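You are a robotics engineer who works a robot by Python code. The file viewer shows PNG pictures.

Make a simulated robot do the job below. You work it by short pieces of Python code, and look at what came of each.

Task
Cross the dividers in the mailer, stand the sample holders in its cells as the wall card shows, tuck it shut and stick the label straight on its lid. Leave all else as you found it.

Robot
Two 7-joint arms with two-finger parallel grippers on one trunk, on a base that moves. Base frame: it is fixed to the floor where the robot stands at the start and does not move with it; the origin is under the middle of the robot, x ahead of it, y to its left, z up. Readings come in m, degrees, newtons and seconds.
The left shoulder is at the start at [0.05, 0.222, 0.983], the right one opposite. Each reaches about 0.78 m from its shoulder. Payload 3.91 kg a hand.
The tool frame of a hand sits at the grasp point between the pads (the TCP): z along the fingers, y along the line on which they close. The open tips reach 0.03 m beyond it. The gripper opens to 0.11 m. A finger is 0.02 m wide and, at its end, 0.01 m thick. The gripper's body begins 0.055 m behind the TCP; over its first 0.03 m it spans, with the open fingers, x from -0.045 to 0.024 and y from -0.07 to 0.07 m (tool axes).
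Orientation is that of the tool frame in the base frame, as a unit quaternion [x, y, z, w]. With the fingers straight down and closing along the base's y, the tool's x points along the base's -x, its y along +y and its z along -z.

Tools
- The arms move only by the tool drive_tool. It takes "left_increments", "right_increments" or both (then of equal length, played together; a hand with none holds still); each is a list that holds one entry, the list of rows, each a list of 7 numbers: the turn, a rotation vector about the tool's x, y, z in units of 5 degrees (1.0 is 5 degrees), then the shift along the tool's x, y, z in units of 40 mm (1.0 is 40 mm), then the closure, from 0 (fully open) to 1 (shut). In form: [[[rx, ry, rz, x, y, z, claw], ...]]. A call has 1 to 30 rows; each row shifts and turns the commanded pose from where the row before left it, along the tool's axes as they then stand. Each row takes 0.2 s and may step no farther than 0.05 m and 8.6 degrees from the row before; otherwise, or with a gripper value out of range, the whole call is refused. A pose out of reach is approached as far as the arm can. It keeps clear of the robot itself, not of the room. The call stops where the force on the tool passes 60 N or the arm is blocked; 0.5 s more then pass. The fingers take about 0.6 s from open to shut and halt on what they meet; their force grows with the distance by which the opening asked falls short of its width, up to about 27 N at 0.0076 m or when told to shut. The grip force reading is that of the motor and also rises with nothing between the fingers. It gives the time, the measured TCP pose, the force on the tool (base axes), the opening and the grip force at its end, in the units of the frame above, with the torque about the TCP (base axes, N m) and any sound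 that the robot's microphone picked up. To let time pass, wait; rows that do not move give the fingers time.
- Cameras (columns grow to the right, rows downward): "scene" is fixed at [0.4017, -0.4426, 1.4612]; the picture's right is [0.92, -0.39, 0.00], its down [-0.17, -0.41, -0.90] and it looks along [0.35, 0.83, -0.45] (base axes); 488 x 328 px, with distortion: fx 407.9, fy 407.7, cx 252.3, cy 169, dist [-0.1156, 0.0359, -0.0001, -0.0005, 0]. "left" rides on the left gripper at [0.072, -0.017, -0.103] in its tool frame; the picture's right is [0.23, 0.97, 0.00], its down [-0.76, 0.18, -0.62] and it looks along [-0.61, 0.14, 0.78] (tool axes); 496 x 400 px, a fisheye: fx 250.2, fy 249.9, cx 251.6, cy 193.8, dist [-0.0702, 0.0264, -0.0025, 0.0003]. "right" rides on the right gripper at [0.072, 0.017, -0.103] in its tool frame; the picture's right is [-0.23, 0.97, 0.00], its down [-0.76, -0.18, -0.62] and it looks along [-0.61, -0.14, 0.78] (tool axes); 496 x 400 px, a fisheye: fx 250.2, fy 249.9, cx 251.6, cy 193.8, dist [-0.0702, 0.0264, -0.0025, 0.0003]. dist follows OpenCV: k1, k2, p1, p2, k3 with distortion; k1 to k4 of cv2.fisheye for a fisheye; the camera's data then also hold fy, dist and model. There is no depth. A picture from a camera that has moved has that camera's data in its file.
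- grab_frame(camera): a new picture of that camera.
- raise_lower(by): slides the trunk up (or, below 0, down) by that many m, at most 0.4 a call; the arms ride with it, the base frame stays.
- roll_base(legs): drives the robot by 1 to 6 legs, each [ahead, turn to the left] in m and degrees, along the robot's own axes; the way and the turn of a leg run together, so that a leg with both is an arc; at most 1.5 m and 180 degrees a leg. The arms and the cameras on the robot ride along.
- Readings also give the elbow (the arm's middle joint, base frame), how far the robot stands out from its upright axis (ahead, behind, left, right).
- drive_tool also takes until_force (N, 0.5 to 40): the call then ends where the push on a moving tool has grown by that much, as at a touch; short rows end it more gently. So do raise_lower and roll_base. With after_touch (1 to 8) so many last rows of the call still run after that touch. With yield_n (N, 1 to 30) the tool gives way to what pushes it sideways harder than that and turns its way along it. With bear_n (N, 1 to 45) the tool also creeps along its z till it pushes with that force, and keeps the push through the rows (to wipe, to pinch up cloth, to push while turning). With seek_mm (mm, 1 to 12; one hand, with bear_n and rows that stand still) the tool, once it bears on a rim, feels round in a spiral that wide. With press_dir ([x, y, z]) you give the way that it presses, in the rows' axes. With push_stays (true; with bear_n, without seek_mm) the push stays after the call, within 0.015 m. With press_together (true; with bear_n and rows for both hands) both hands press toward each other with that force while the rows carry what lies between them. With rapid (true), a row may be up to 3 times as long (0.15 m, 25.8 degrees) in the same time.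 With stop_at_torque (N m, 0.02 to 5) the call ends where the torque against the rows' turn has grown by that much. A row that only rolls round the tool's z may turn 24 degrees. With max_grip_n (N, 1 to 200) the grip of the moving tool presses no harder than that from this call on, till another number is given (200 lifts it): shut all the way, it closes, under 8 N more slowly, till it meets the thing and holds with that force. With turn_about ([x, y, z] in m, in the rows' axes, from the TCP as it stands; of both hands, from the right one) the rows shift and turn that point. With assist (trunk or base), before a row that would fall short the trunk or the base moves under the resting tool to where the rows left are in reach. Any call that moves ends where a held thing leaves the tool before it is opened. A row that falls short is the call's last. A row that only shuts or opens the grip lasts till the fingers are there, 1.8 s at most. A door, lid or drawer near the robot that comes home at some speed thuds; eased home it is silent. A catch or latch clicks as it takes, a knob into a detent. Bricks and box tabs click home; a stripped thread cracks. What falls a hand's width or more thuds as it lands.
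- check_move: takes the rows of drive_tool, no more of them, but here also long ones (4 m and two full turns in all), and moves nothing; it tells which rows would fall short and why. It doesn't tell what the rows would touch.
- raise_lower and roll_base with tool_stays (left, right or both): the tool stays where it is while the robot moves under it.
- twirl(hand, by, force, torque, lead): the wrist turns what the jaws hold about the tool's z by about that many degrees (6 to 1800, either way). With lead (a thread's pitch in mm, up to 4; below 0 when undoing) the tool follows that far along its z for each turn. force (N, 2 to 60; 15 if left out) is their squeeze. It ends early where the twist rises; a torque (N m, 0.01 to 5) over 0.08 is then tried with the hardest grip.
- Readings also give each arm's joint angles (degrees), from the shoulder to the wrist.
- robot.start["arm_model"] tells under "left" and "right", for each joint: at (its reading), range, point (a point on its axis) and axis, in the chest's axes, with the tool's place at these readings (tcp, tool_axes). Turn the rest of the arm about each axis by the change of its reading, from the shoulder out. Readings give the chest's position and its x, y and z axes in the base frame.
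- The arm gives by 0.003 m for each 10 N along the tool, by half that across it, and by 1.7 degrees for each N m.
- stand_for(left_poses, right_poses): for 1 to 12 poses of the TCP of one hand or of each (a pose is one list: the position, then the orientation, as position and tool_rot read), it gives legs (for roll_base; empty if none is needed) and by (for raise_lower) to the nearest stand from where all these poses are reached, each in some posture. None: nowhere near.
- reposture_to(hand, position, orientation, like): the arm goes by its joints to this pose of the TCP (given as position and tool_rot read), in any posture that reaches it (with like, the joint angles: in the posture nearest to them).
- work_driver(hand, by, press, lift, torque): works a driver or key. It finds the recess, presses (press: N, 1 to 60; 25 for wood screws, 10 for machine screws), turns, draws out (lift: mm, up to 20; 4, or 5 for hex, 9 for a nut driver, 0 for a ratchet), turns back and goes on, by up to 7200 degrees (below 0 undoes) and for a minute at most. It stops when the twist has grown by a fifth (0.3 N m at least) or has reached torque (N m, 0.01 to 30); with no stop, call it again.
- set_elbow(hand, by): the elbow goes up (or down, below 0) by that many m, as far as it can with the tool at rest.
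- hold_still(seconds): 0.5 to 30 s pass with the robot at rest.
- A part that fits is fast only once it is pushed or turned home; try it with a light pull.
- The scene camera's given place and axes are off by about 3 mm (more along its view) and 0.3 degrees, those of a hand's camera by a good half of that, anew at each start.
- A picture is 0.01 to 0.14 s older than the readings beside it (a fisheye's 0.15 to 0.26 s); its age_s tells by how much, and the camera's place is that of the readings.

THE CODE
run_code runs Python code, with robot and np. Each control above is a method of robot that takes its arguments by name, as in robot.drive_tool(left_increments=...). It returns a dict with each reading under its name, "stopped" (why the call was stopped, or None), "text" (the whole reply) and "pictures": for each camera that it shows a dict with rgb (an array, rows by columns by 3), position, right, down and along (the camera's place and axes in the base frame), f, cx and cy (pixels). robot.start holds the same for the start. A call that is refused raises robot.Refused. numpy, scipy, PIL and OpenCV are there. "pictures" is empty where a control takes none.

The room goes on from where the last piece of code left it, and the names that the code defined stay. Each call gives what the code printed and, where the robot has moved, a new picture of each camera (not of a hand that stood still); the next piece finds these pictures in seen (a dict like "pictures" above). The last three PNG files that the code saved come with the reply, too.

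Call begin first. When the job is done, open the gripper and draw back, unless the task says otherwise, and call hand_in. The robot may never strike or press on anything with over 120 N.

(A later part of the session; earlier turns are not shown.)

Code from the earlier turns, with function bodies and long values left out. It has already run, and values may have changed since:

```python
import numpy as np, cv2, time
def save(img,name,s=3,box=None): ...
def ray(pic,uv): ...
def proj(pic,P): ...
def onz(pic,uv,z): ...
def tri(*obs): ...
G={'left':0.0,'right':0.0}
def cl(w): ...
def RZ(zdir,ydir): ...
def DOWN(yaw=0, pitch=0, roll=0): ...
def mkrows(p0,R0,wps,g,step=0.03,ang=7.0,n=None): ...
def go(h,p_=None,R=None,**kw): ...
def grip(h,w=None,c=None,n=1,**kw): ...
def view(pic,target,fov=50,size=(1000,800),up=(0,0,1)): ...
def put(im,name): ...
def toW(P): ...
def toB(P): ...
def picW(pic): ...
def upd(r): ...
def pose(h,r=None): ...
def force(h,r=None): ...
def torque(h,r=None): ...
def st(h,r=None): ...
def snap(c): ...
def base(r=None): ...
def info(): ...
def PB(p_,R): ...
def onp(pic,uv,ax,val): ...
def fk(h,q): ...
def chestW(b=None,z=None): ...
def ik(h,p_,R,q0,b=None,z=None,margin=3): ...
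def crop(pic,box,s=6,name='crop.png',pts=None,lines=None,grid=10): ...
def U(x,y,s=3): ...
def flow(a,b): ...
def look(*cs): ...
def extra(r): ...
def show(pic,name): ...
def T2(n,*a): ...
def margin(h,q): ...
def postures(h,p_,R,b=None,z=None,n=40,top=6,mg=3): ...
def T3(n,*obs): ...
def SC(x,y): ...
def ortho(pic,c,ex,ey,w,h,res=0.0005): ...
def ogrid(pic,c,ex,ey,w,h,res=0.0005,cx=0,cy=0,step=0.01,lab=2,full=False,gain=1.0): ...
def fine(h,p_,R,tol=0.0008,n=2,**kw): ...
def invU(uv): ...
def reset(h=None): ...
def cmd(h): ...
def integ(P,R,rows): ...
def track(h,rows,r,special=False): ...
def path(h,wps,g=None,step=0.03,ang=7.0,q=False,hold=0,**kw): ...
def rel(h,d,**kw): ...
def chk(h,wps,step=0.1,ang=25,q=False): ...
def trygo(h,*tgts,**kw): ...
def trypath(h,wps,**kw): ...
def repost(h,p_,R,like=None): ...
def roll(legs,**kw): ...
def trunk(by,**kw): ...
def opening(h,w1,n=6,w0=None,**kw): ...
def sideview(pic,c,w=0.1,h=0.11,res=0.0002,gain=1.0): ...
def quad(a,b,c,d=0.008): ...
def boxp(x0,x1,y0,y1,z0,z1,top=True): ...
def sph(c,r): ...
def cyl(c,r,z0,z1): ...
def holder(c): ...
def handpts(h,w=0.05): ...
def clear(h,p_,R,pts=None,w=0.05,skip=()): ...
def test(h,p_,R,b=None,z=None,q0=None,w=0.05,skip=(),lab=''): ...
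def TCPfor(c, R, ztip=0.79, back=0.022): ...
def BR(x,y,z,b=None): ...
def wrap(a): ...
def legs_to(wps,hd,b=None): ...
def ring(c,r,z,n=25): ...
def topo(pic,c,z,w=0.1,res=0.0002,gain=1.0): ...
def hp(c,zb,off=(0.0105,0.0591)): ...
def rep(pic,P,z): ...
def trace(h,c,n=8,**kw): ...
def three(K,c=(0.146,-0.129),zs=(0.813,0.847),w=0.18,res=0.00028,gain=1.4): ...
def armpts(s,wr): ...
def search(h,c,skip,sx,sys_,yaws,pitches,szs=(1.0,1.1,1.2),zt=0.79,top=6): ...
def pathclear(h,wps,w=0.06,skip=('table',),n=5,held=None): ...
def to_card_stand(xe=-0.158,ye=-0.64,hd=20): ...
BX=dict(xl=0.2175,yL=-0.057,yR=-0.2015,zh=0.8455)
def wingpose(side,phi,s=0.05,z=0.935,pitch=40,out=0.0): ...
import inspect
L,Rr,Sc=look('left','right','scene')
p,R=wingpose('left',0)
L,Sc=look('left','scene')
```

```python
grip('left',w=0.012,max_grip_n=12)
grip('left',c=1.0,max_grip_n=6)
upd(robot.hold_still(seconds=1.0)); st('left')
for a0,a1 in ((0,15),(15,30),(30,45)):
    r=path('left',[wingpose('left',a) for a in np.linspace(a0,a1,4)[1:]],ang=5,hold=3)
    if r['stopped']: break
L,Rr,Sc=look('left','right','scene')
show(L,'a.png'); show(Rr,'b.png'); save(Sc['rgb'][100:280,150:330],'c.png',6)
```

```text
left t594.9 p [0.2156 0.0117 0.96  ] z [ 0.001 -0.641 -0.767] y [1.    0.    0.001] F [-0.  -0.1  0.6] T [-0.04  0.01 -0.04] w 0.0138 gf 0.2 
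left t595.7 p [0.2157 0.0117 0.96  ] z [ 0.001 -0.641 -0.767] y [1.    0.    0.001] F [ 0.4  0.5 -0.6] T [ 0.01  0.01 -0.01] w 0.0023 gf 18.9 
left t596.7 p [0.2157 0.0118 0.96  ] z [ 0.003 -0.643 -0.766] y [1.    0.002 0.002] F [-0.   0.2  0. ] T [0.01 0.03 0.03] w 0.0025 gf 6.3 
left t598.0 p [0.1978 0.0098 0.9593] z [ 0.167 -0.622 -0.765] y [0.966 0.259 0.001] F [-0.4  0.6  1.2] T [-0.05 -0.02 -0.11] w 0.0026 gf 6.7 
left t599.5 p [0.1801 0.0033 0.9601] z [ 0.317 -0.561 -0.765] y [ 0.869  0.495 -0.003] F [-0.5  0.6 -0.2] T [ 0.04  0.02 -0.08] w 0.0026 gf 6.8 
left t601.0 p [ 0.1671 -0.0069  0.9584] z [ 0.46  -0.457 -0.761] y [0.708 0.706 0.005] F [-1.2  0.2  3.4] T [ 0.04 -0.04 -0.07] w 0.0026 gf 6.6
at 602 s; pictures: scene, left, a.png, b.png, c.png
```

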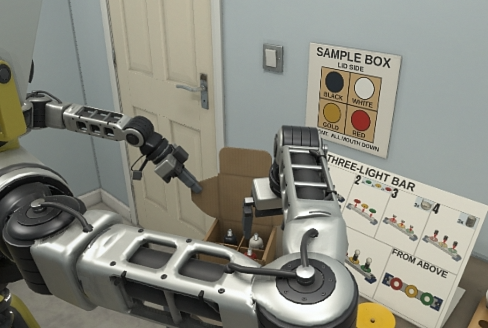

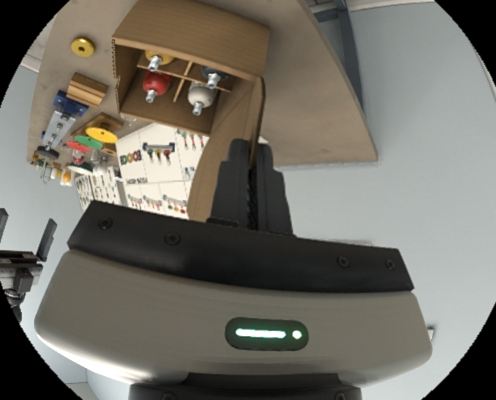

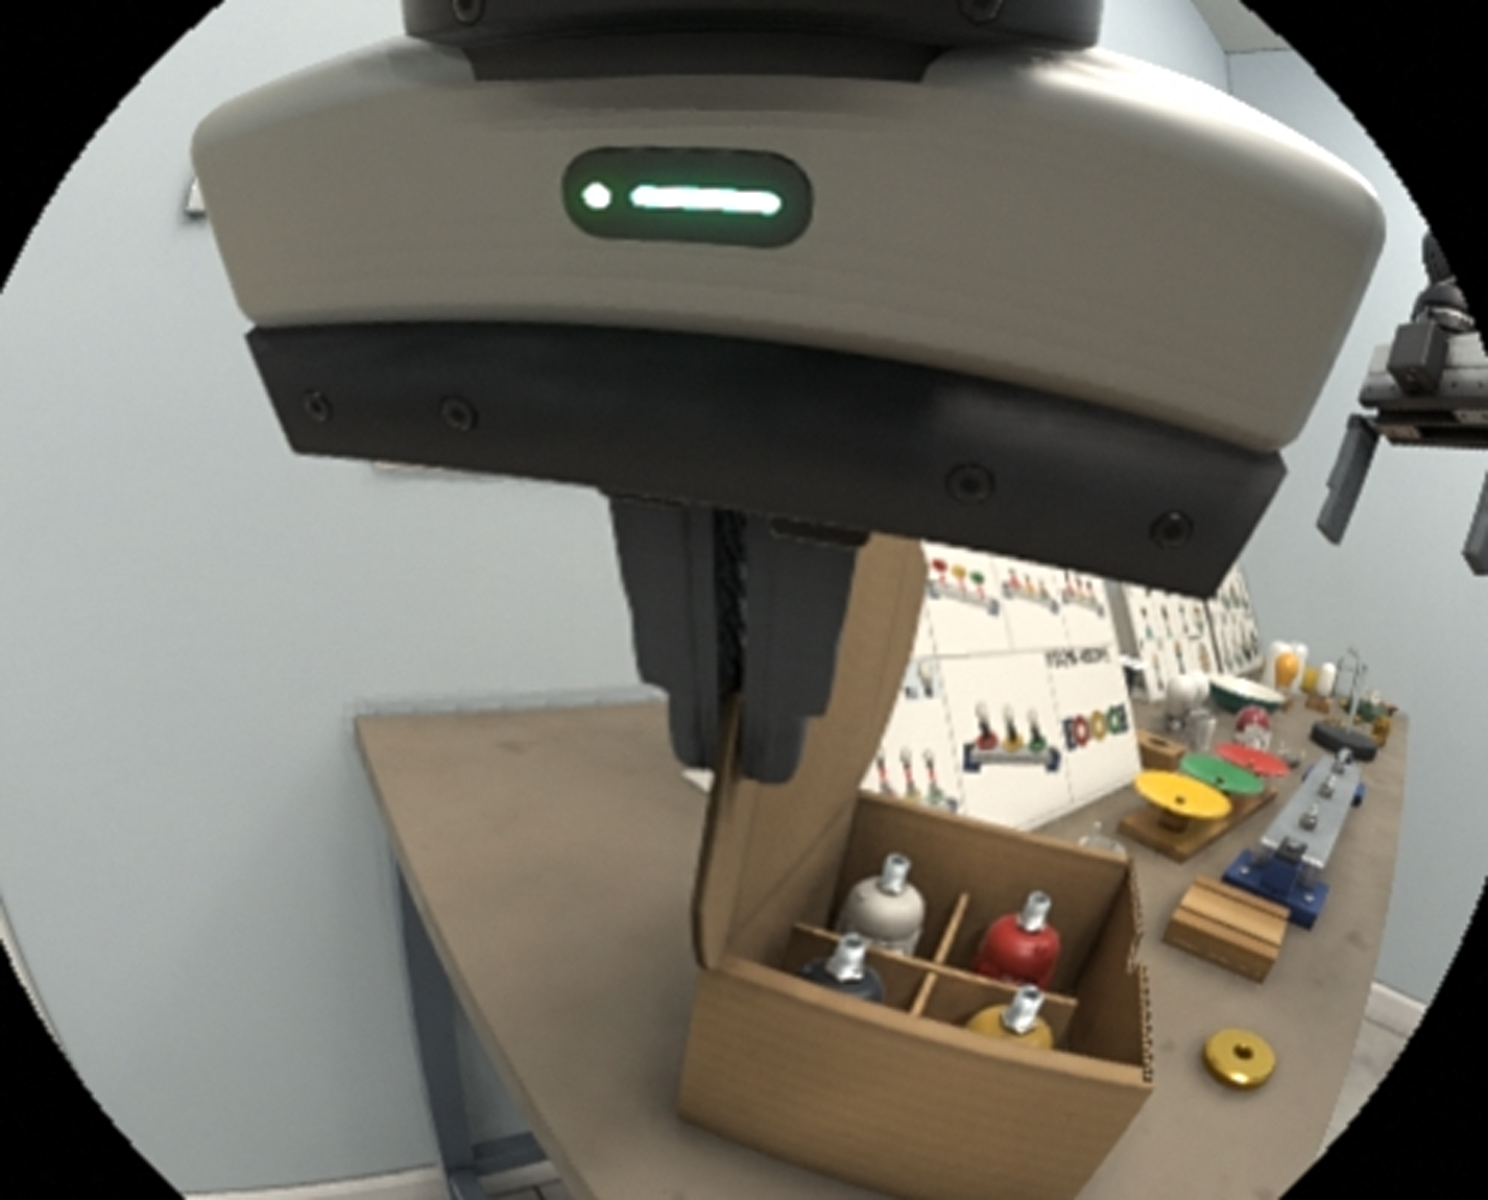

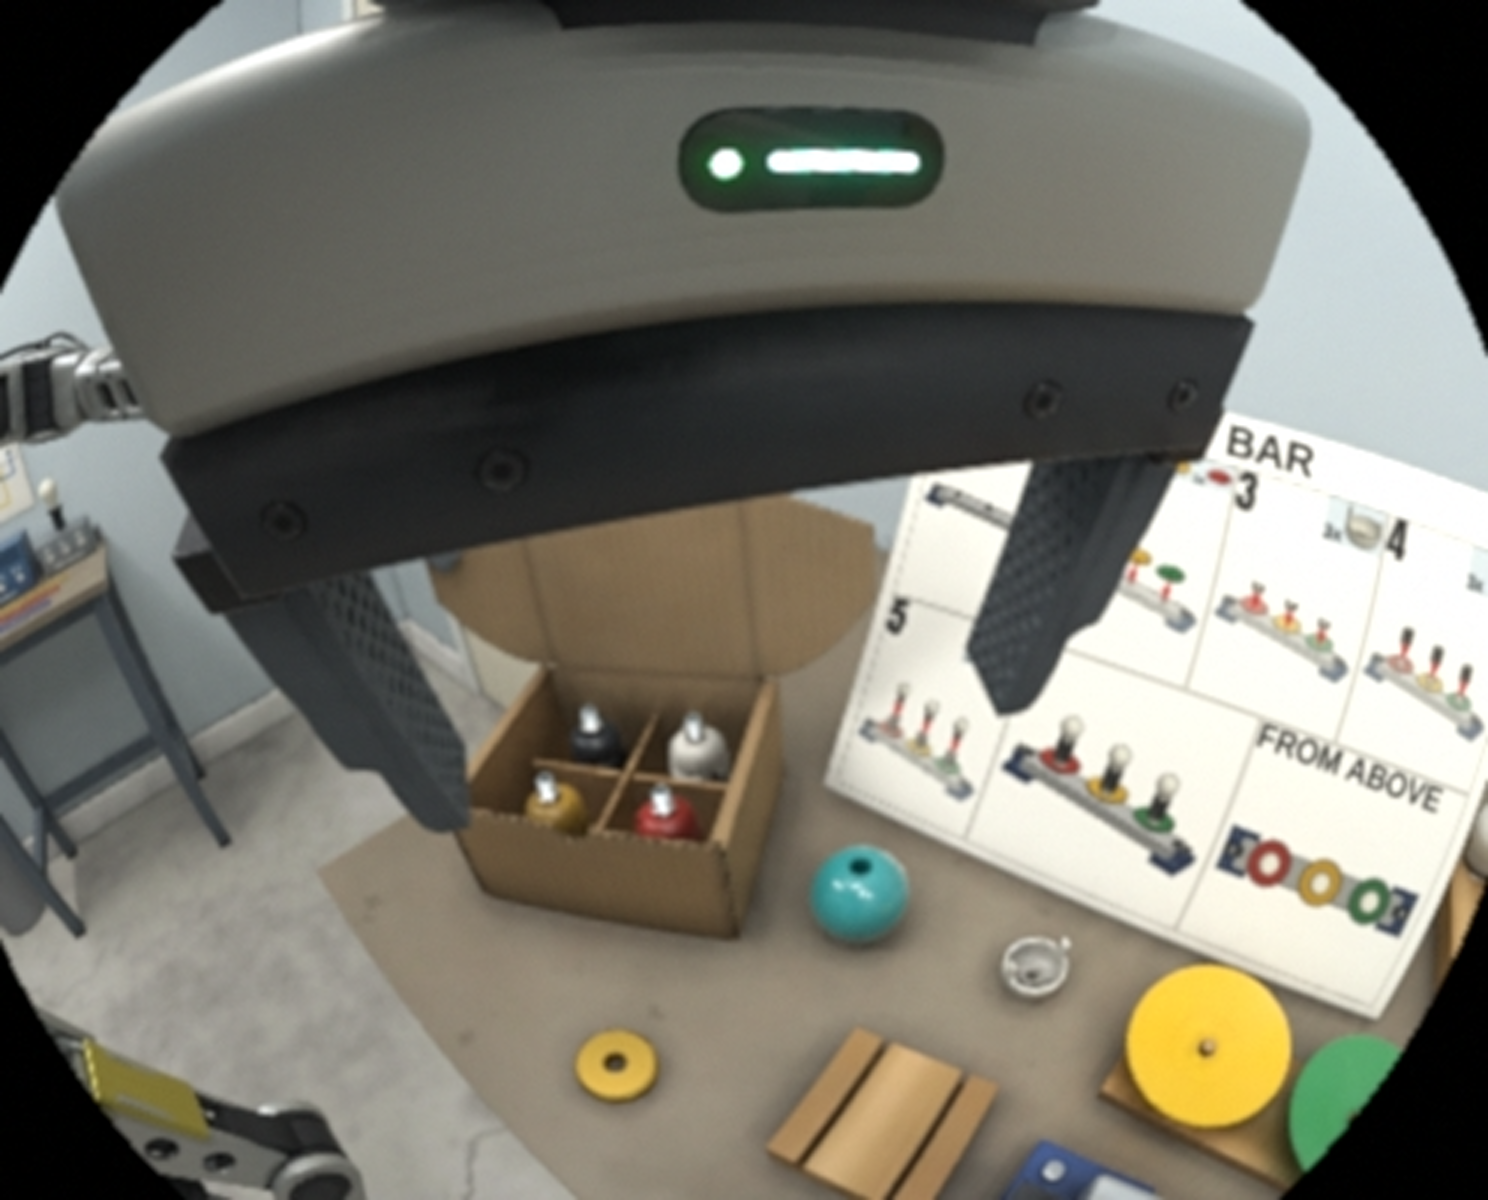

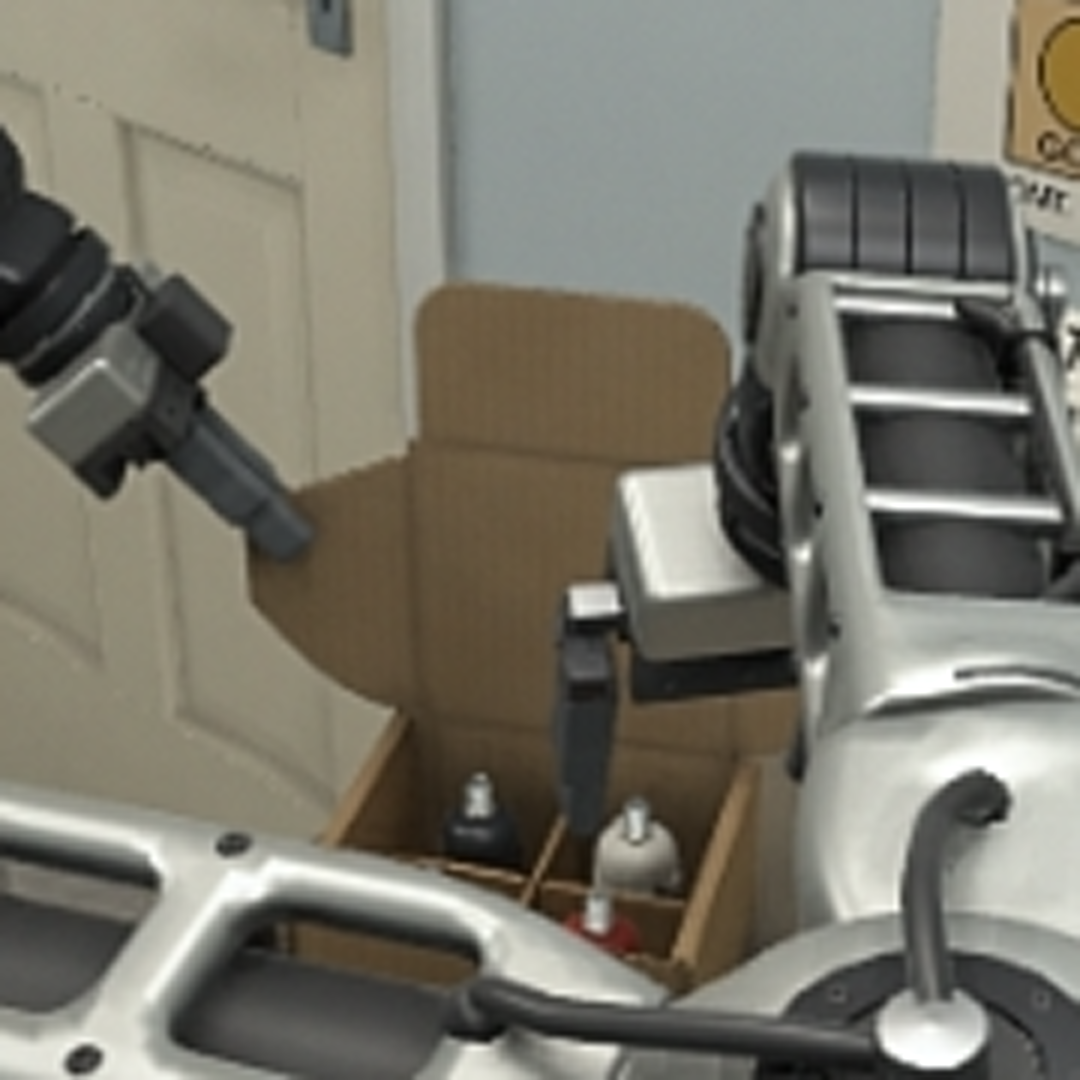

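```python
def rimang(pic,a,b,z=0.847):
    A=onz(pic,U(*a),z); B=onz(pic,U(*b),z); d=B-A; print(np.round(A,4),np.round(B,4),'ang %.1f'%np.degrees(np.arctan2(d[1],d[0])))
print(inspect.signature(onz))
rimang(Rr,(727,845),(778,680))
for a0,a1 in ((45,30),(30,15),(15,0)):
    r=path('left',[wingpose('left',a) for a in np.linspace(a0,a1,4)[1:]],ang=5,hold=3)
    if r['stopped']: break
L,Rr,Sc=look('left','right','scene')
show(L,'a.png'); show(Rr,'b.png'); put(three(Rr,w=0.26,res=0.0004),'c.png')
```

```text
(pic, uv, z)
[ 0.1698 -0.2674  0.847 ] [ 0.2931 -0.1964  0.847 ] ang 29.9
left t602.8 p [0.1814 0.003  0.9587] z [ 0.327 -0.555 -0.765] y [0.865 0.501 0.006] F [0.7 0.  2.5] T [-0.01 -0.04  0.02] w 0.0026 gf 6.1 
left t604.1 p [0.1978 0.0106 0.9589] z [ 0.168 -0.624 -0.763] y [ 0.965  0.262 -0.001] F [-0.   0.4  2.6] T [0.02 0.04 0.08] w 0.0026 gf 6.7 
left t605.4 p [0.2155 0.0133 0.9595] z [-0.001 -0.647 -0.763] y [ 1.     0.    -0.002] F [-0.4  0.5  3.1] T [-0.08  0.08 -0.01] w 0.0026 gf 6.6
at 606 s; pictures: scene, left, a.png, b.png, c.png
```

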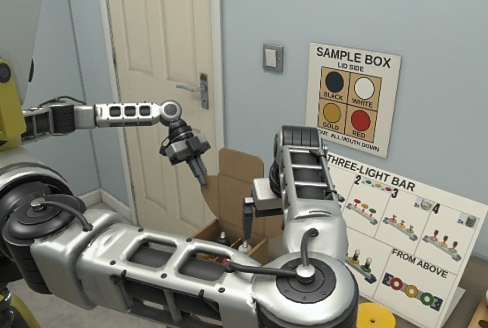

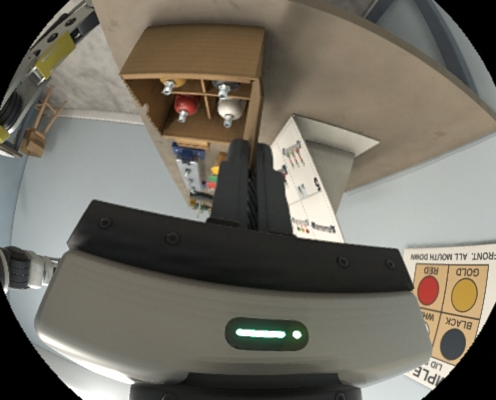

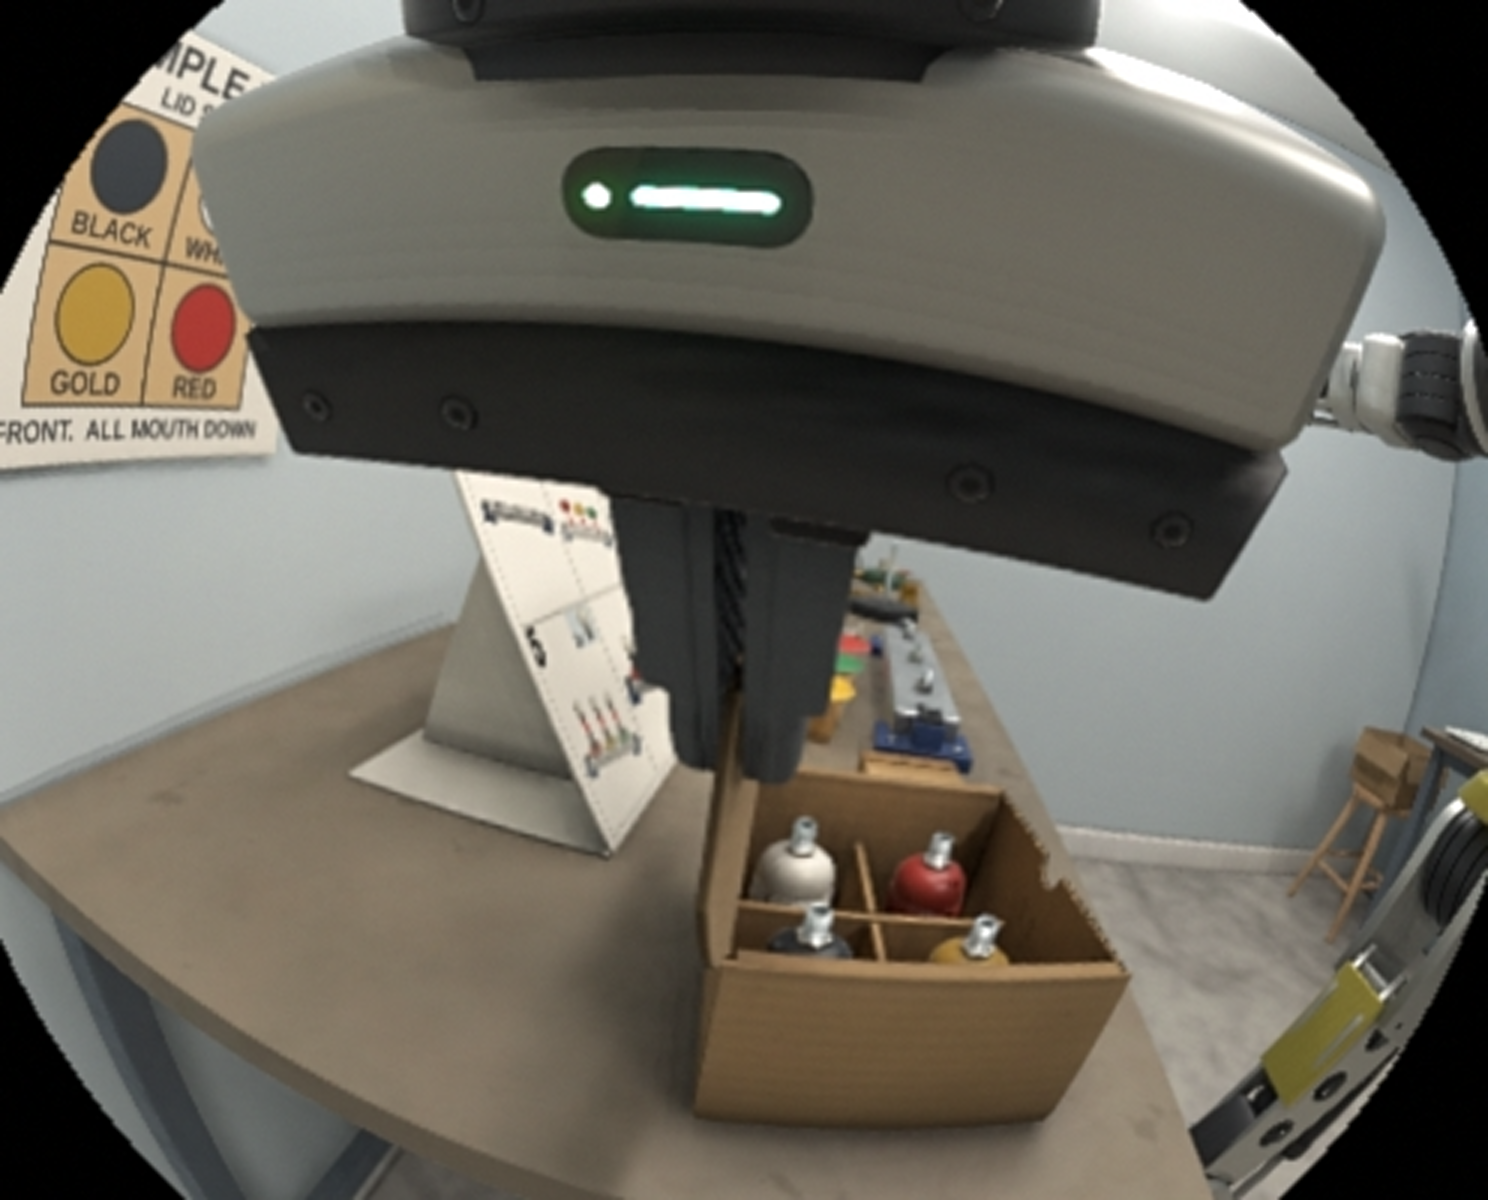

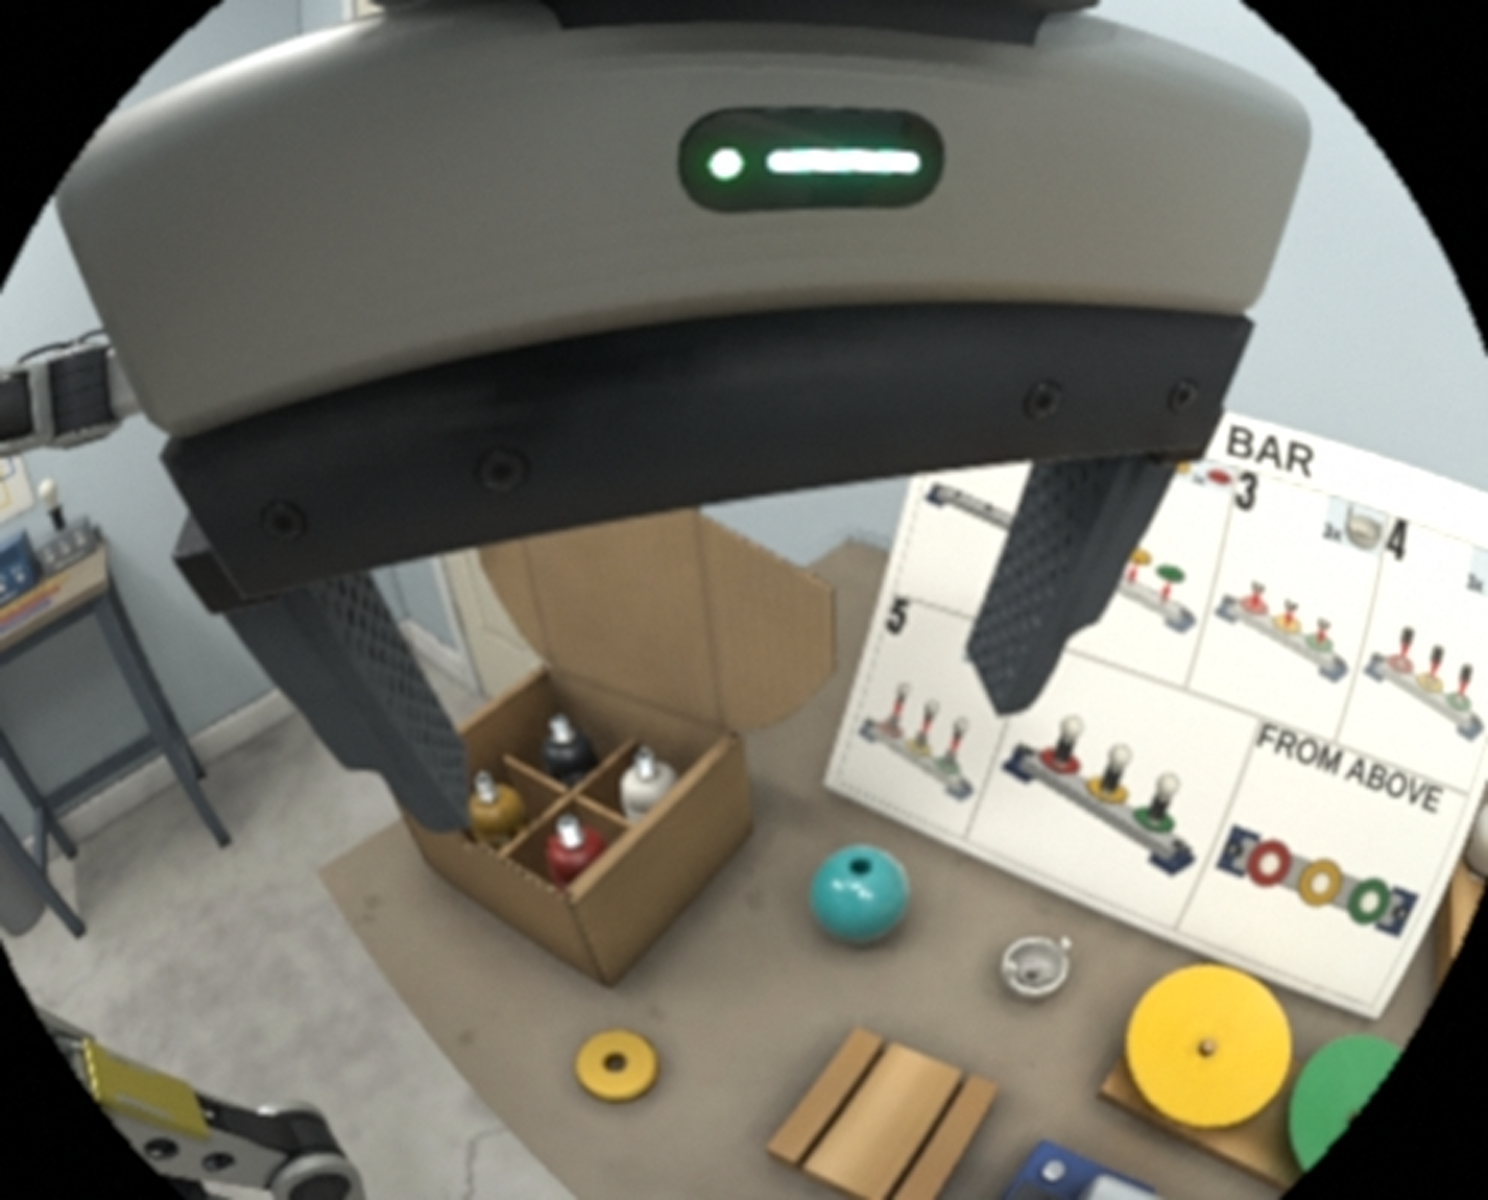

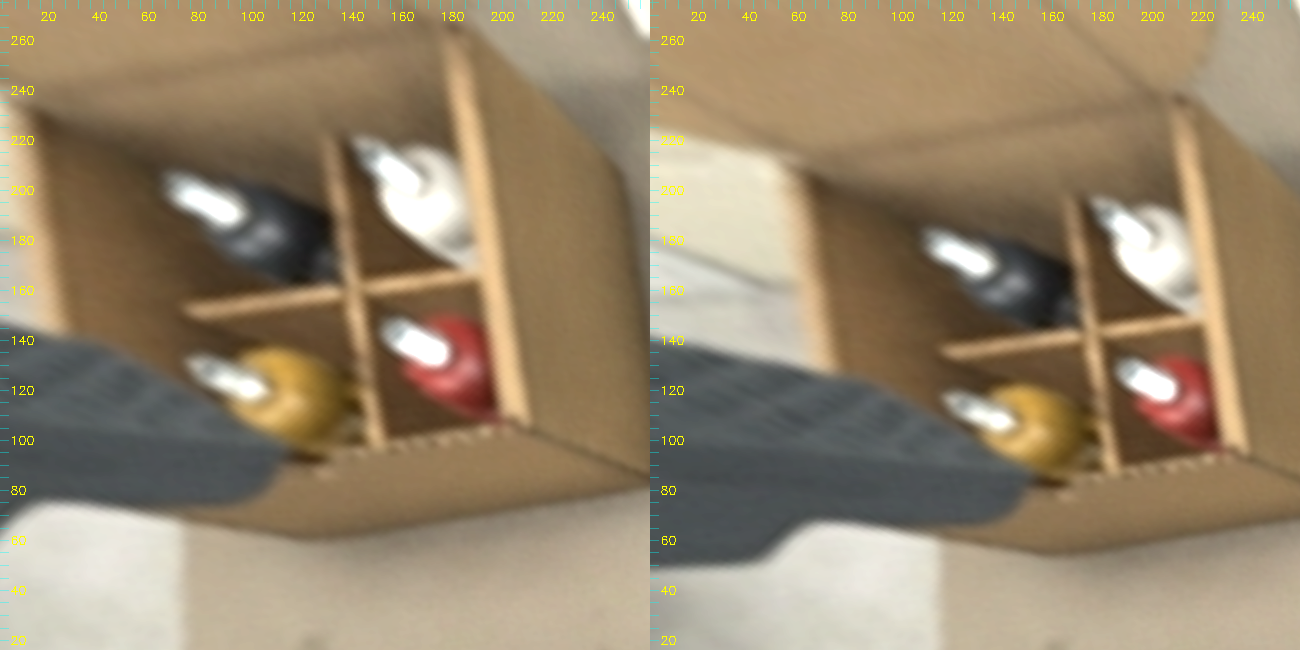

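```python
path('left',[wingpose('left',a) for a in (-3,-6,-9)],ang=3,hold=3)
path('left',[wingpose('left',a) for a in (-6,-3,0)],ang=3,hold=3)
opening('left',0.02,n=4)
L,Rr,Sc=look('left','right','scene')
show(L,'a.png'); show(Rr,'b.png'); put(three(Rr,w=0.26,res=0.0004),'c.png')
```

```text
left t607.2 p [0.2262 0.0121 0.9586] z [-0.1   -0.633 -0.767] y [ 0.988 -0.156  0.   ] F [-0.  -0.3  2.9] T [-0.1   0.17  0.01] w 0.0026 gf 6.8 
left t608.5 p [0.2154 0.0122 0.958 ] z [-0.001 -0.643 -0.766] y [ 1.     0.001 -0.002] F [-1.4  0.2  4.6] T [-0.01  0.12 -0.08] w 0.0026 gf 6.7 
left t610.3 p [0.2157 0.0125 0.9578] z [-0.005 -0.642 -0.767] y [ 1.    -0.    -0.006] F [ 0.6 -0.1  0. ] T [-0.03 -0.03 -0.01] w 0.0203 gf 0.0
at 611 s; pictures: scene, left, a.png, b.png, c.png
```

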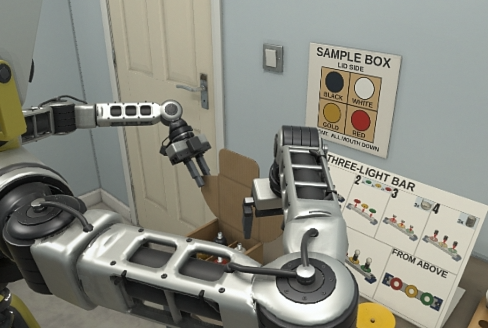

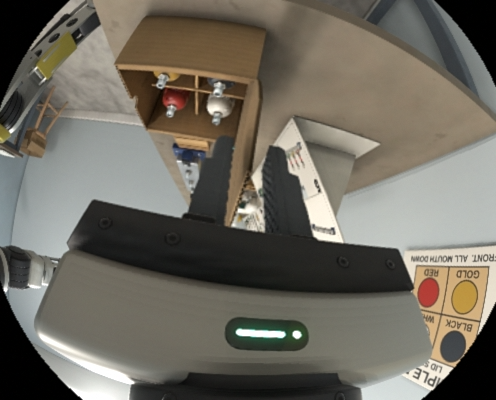

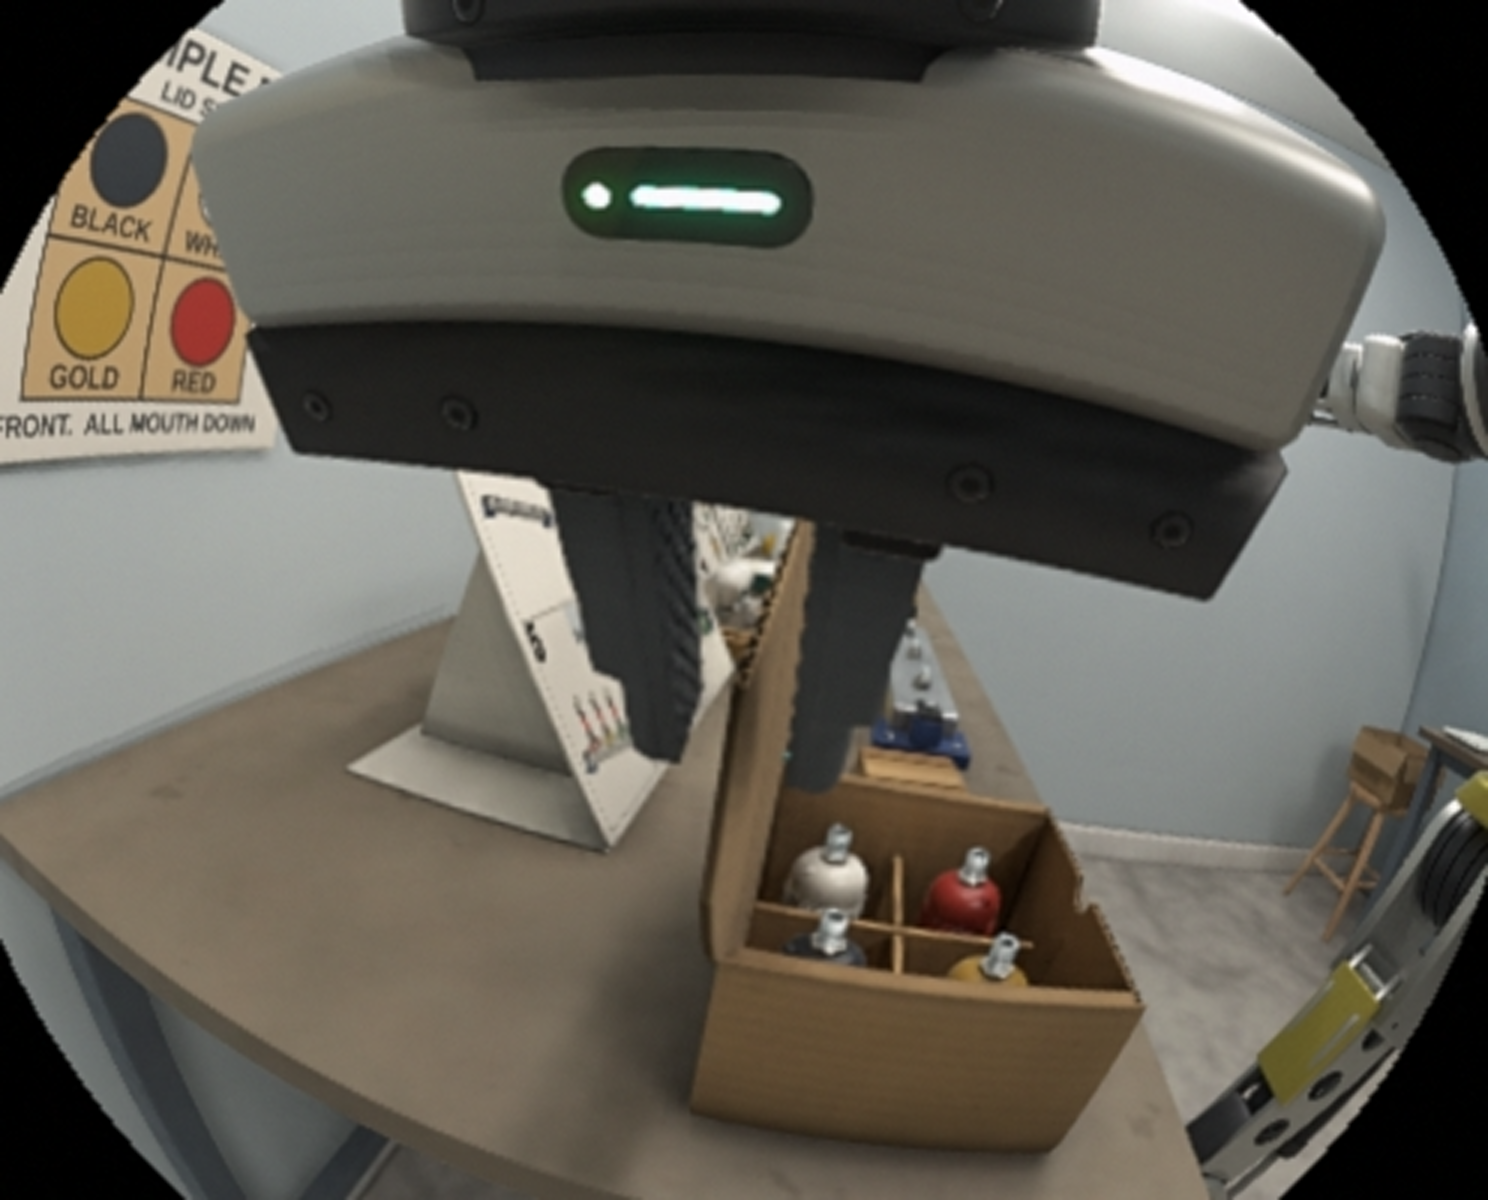

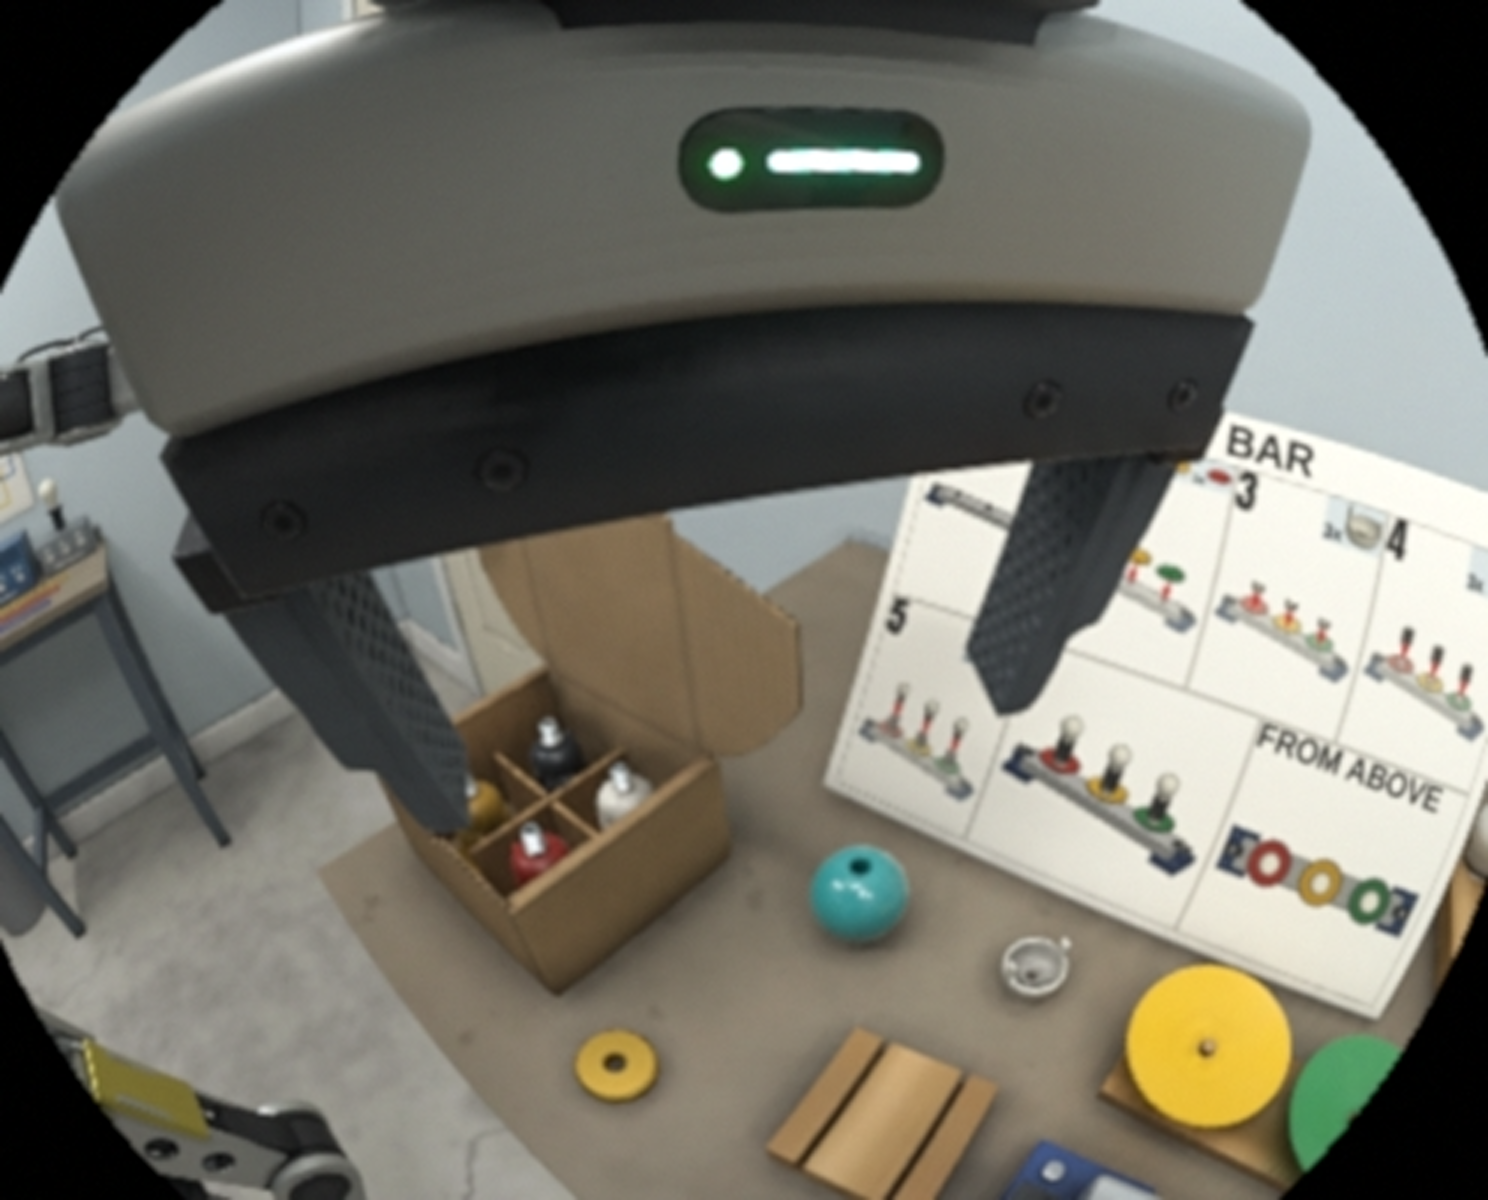

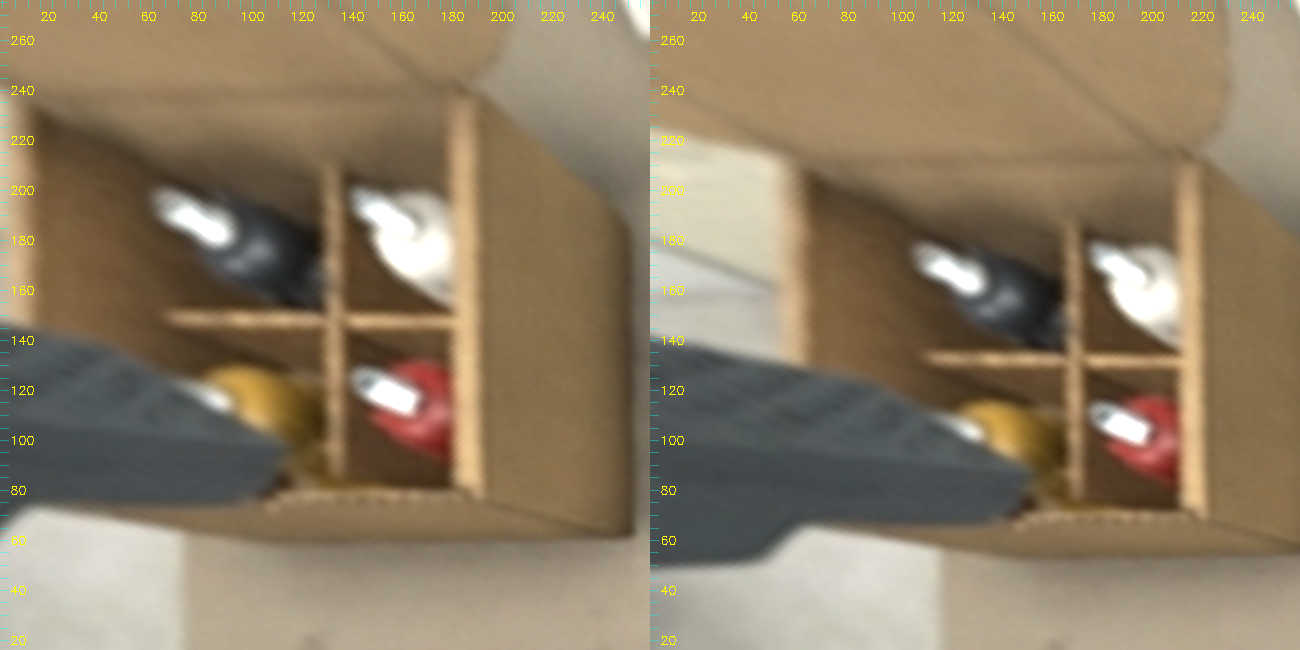

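```python
def holdpose(side,out=0.0,up=0.0,pitch=57,x=None):
    sg=1 if side=='left' else -1
    R=DOWN(-sg*90,pitch); tip=np.array([BX['xf'] if x is None else x,BX['yc']+sg*0.027,0.8365+up])
    return tip-R.apply([0,0,0.03+out]),R
BX.update(xf=0.072,yc=-0.1305)
wp=[holdpose('right',out=0.03,up=0.06),holdpose('right',out=0.0,up=0.035)]
print(wp[1][0])
chk('right',wp+[holdpose('right')])
print(pathclear('right',wp,0.03,()))
```

```text
[ 0.072  -0.1827  0.8878]
every row is in reach
  seg [ 0.072 -0.208  0.929] min (59, 'box') err 0.0 q [ 65.  54. -87. 105. 125. -40. -69.]
  seg [ 0.072 -0.183  0.888] min (20, 'box') err 0.0 q [ 61.  48. -89. 100. 123. -36. -71.]
None
at 611 s; pictures: scene
```

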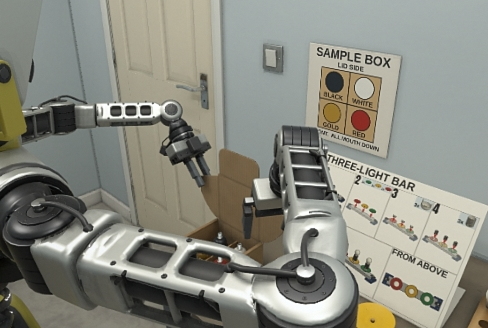

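```python
path('right',wp,g=cl(0.024),max_grip_n=20,step=0.02)
L,Rr,Sc=look('left','right','scene')
show(L,'a.png'); show(Rr,'b.png'); put(three(Rr,w=0.2,res=0.0003),'c.png')
```

```text
right t614.1 p [ 0.0739 -0.1822  0.888 ] z [ 0.004  0.841 -0.541] y [-1.     0.004 -0.001] F [-0.4  1.3  0.4] T [0.02 0.01 0.02] w 0.0242 gf 0.1
at 615 s; pictures: scene, right, a.png, b.png, c.png
```

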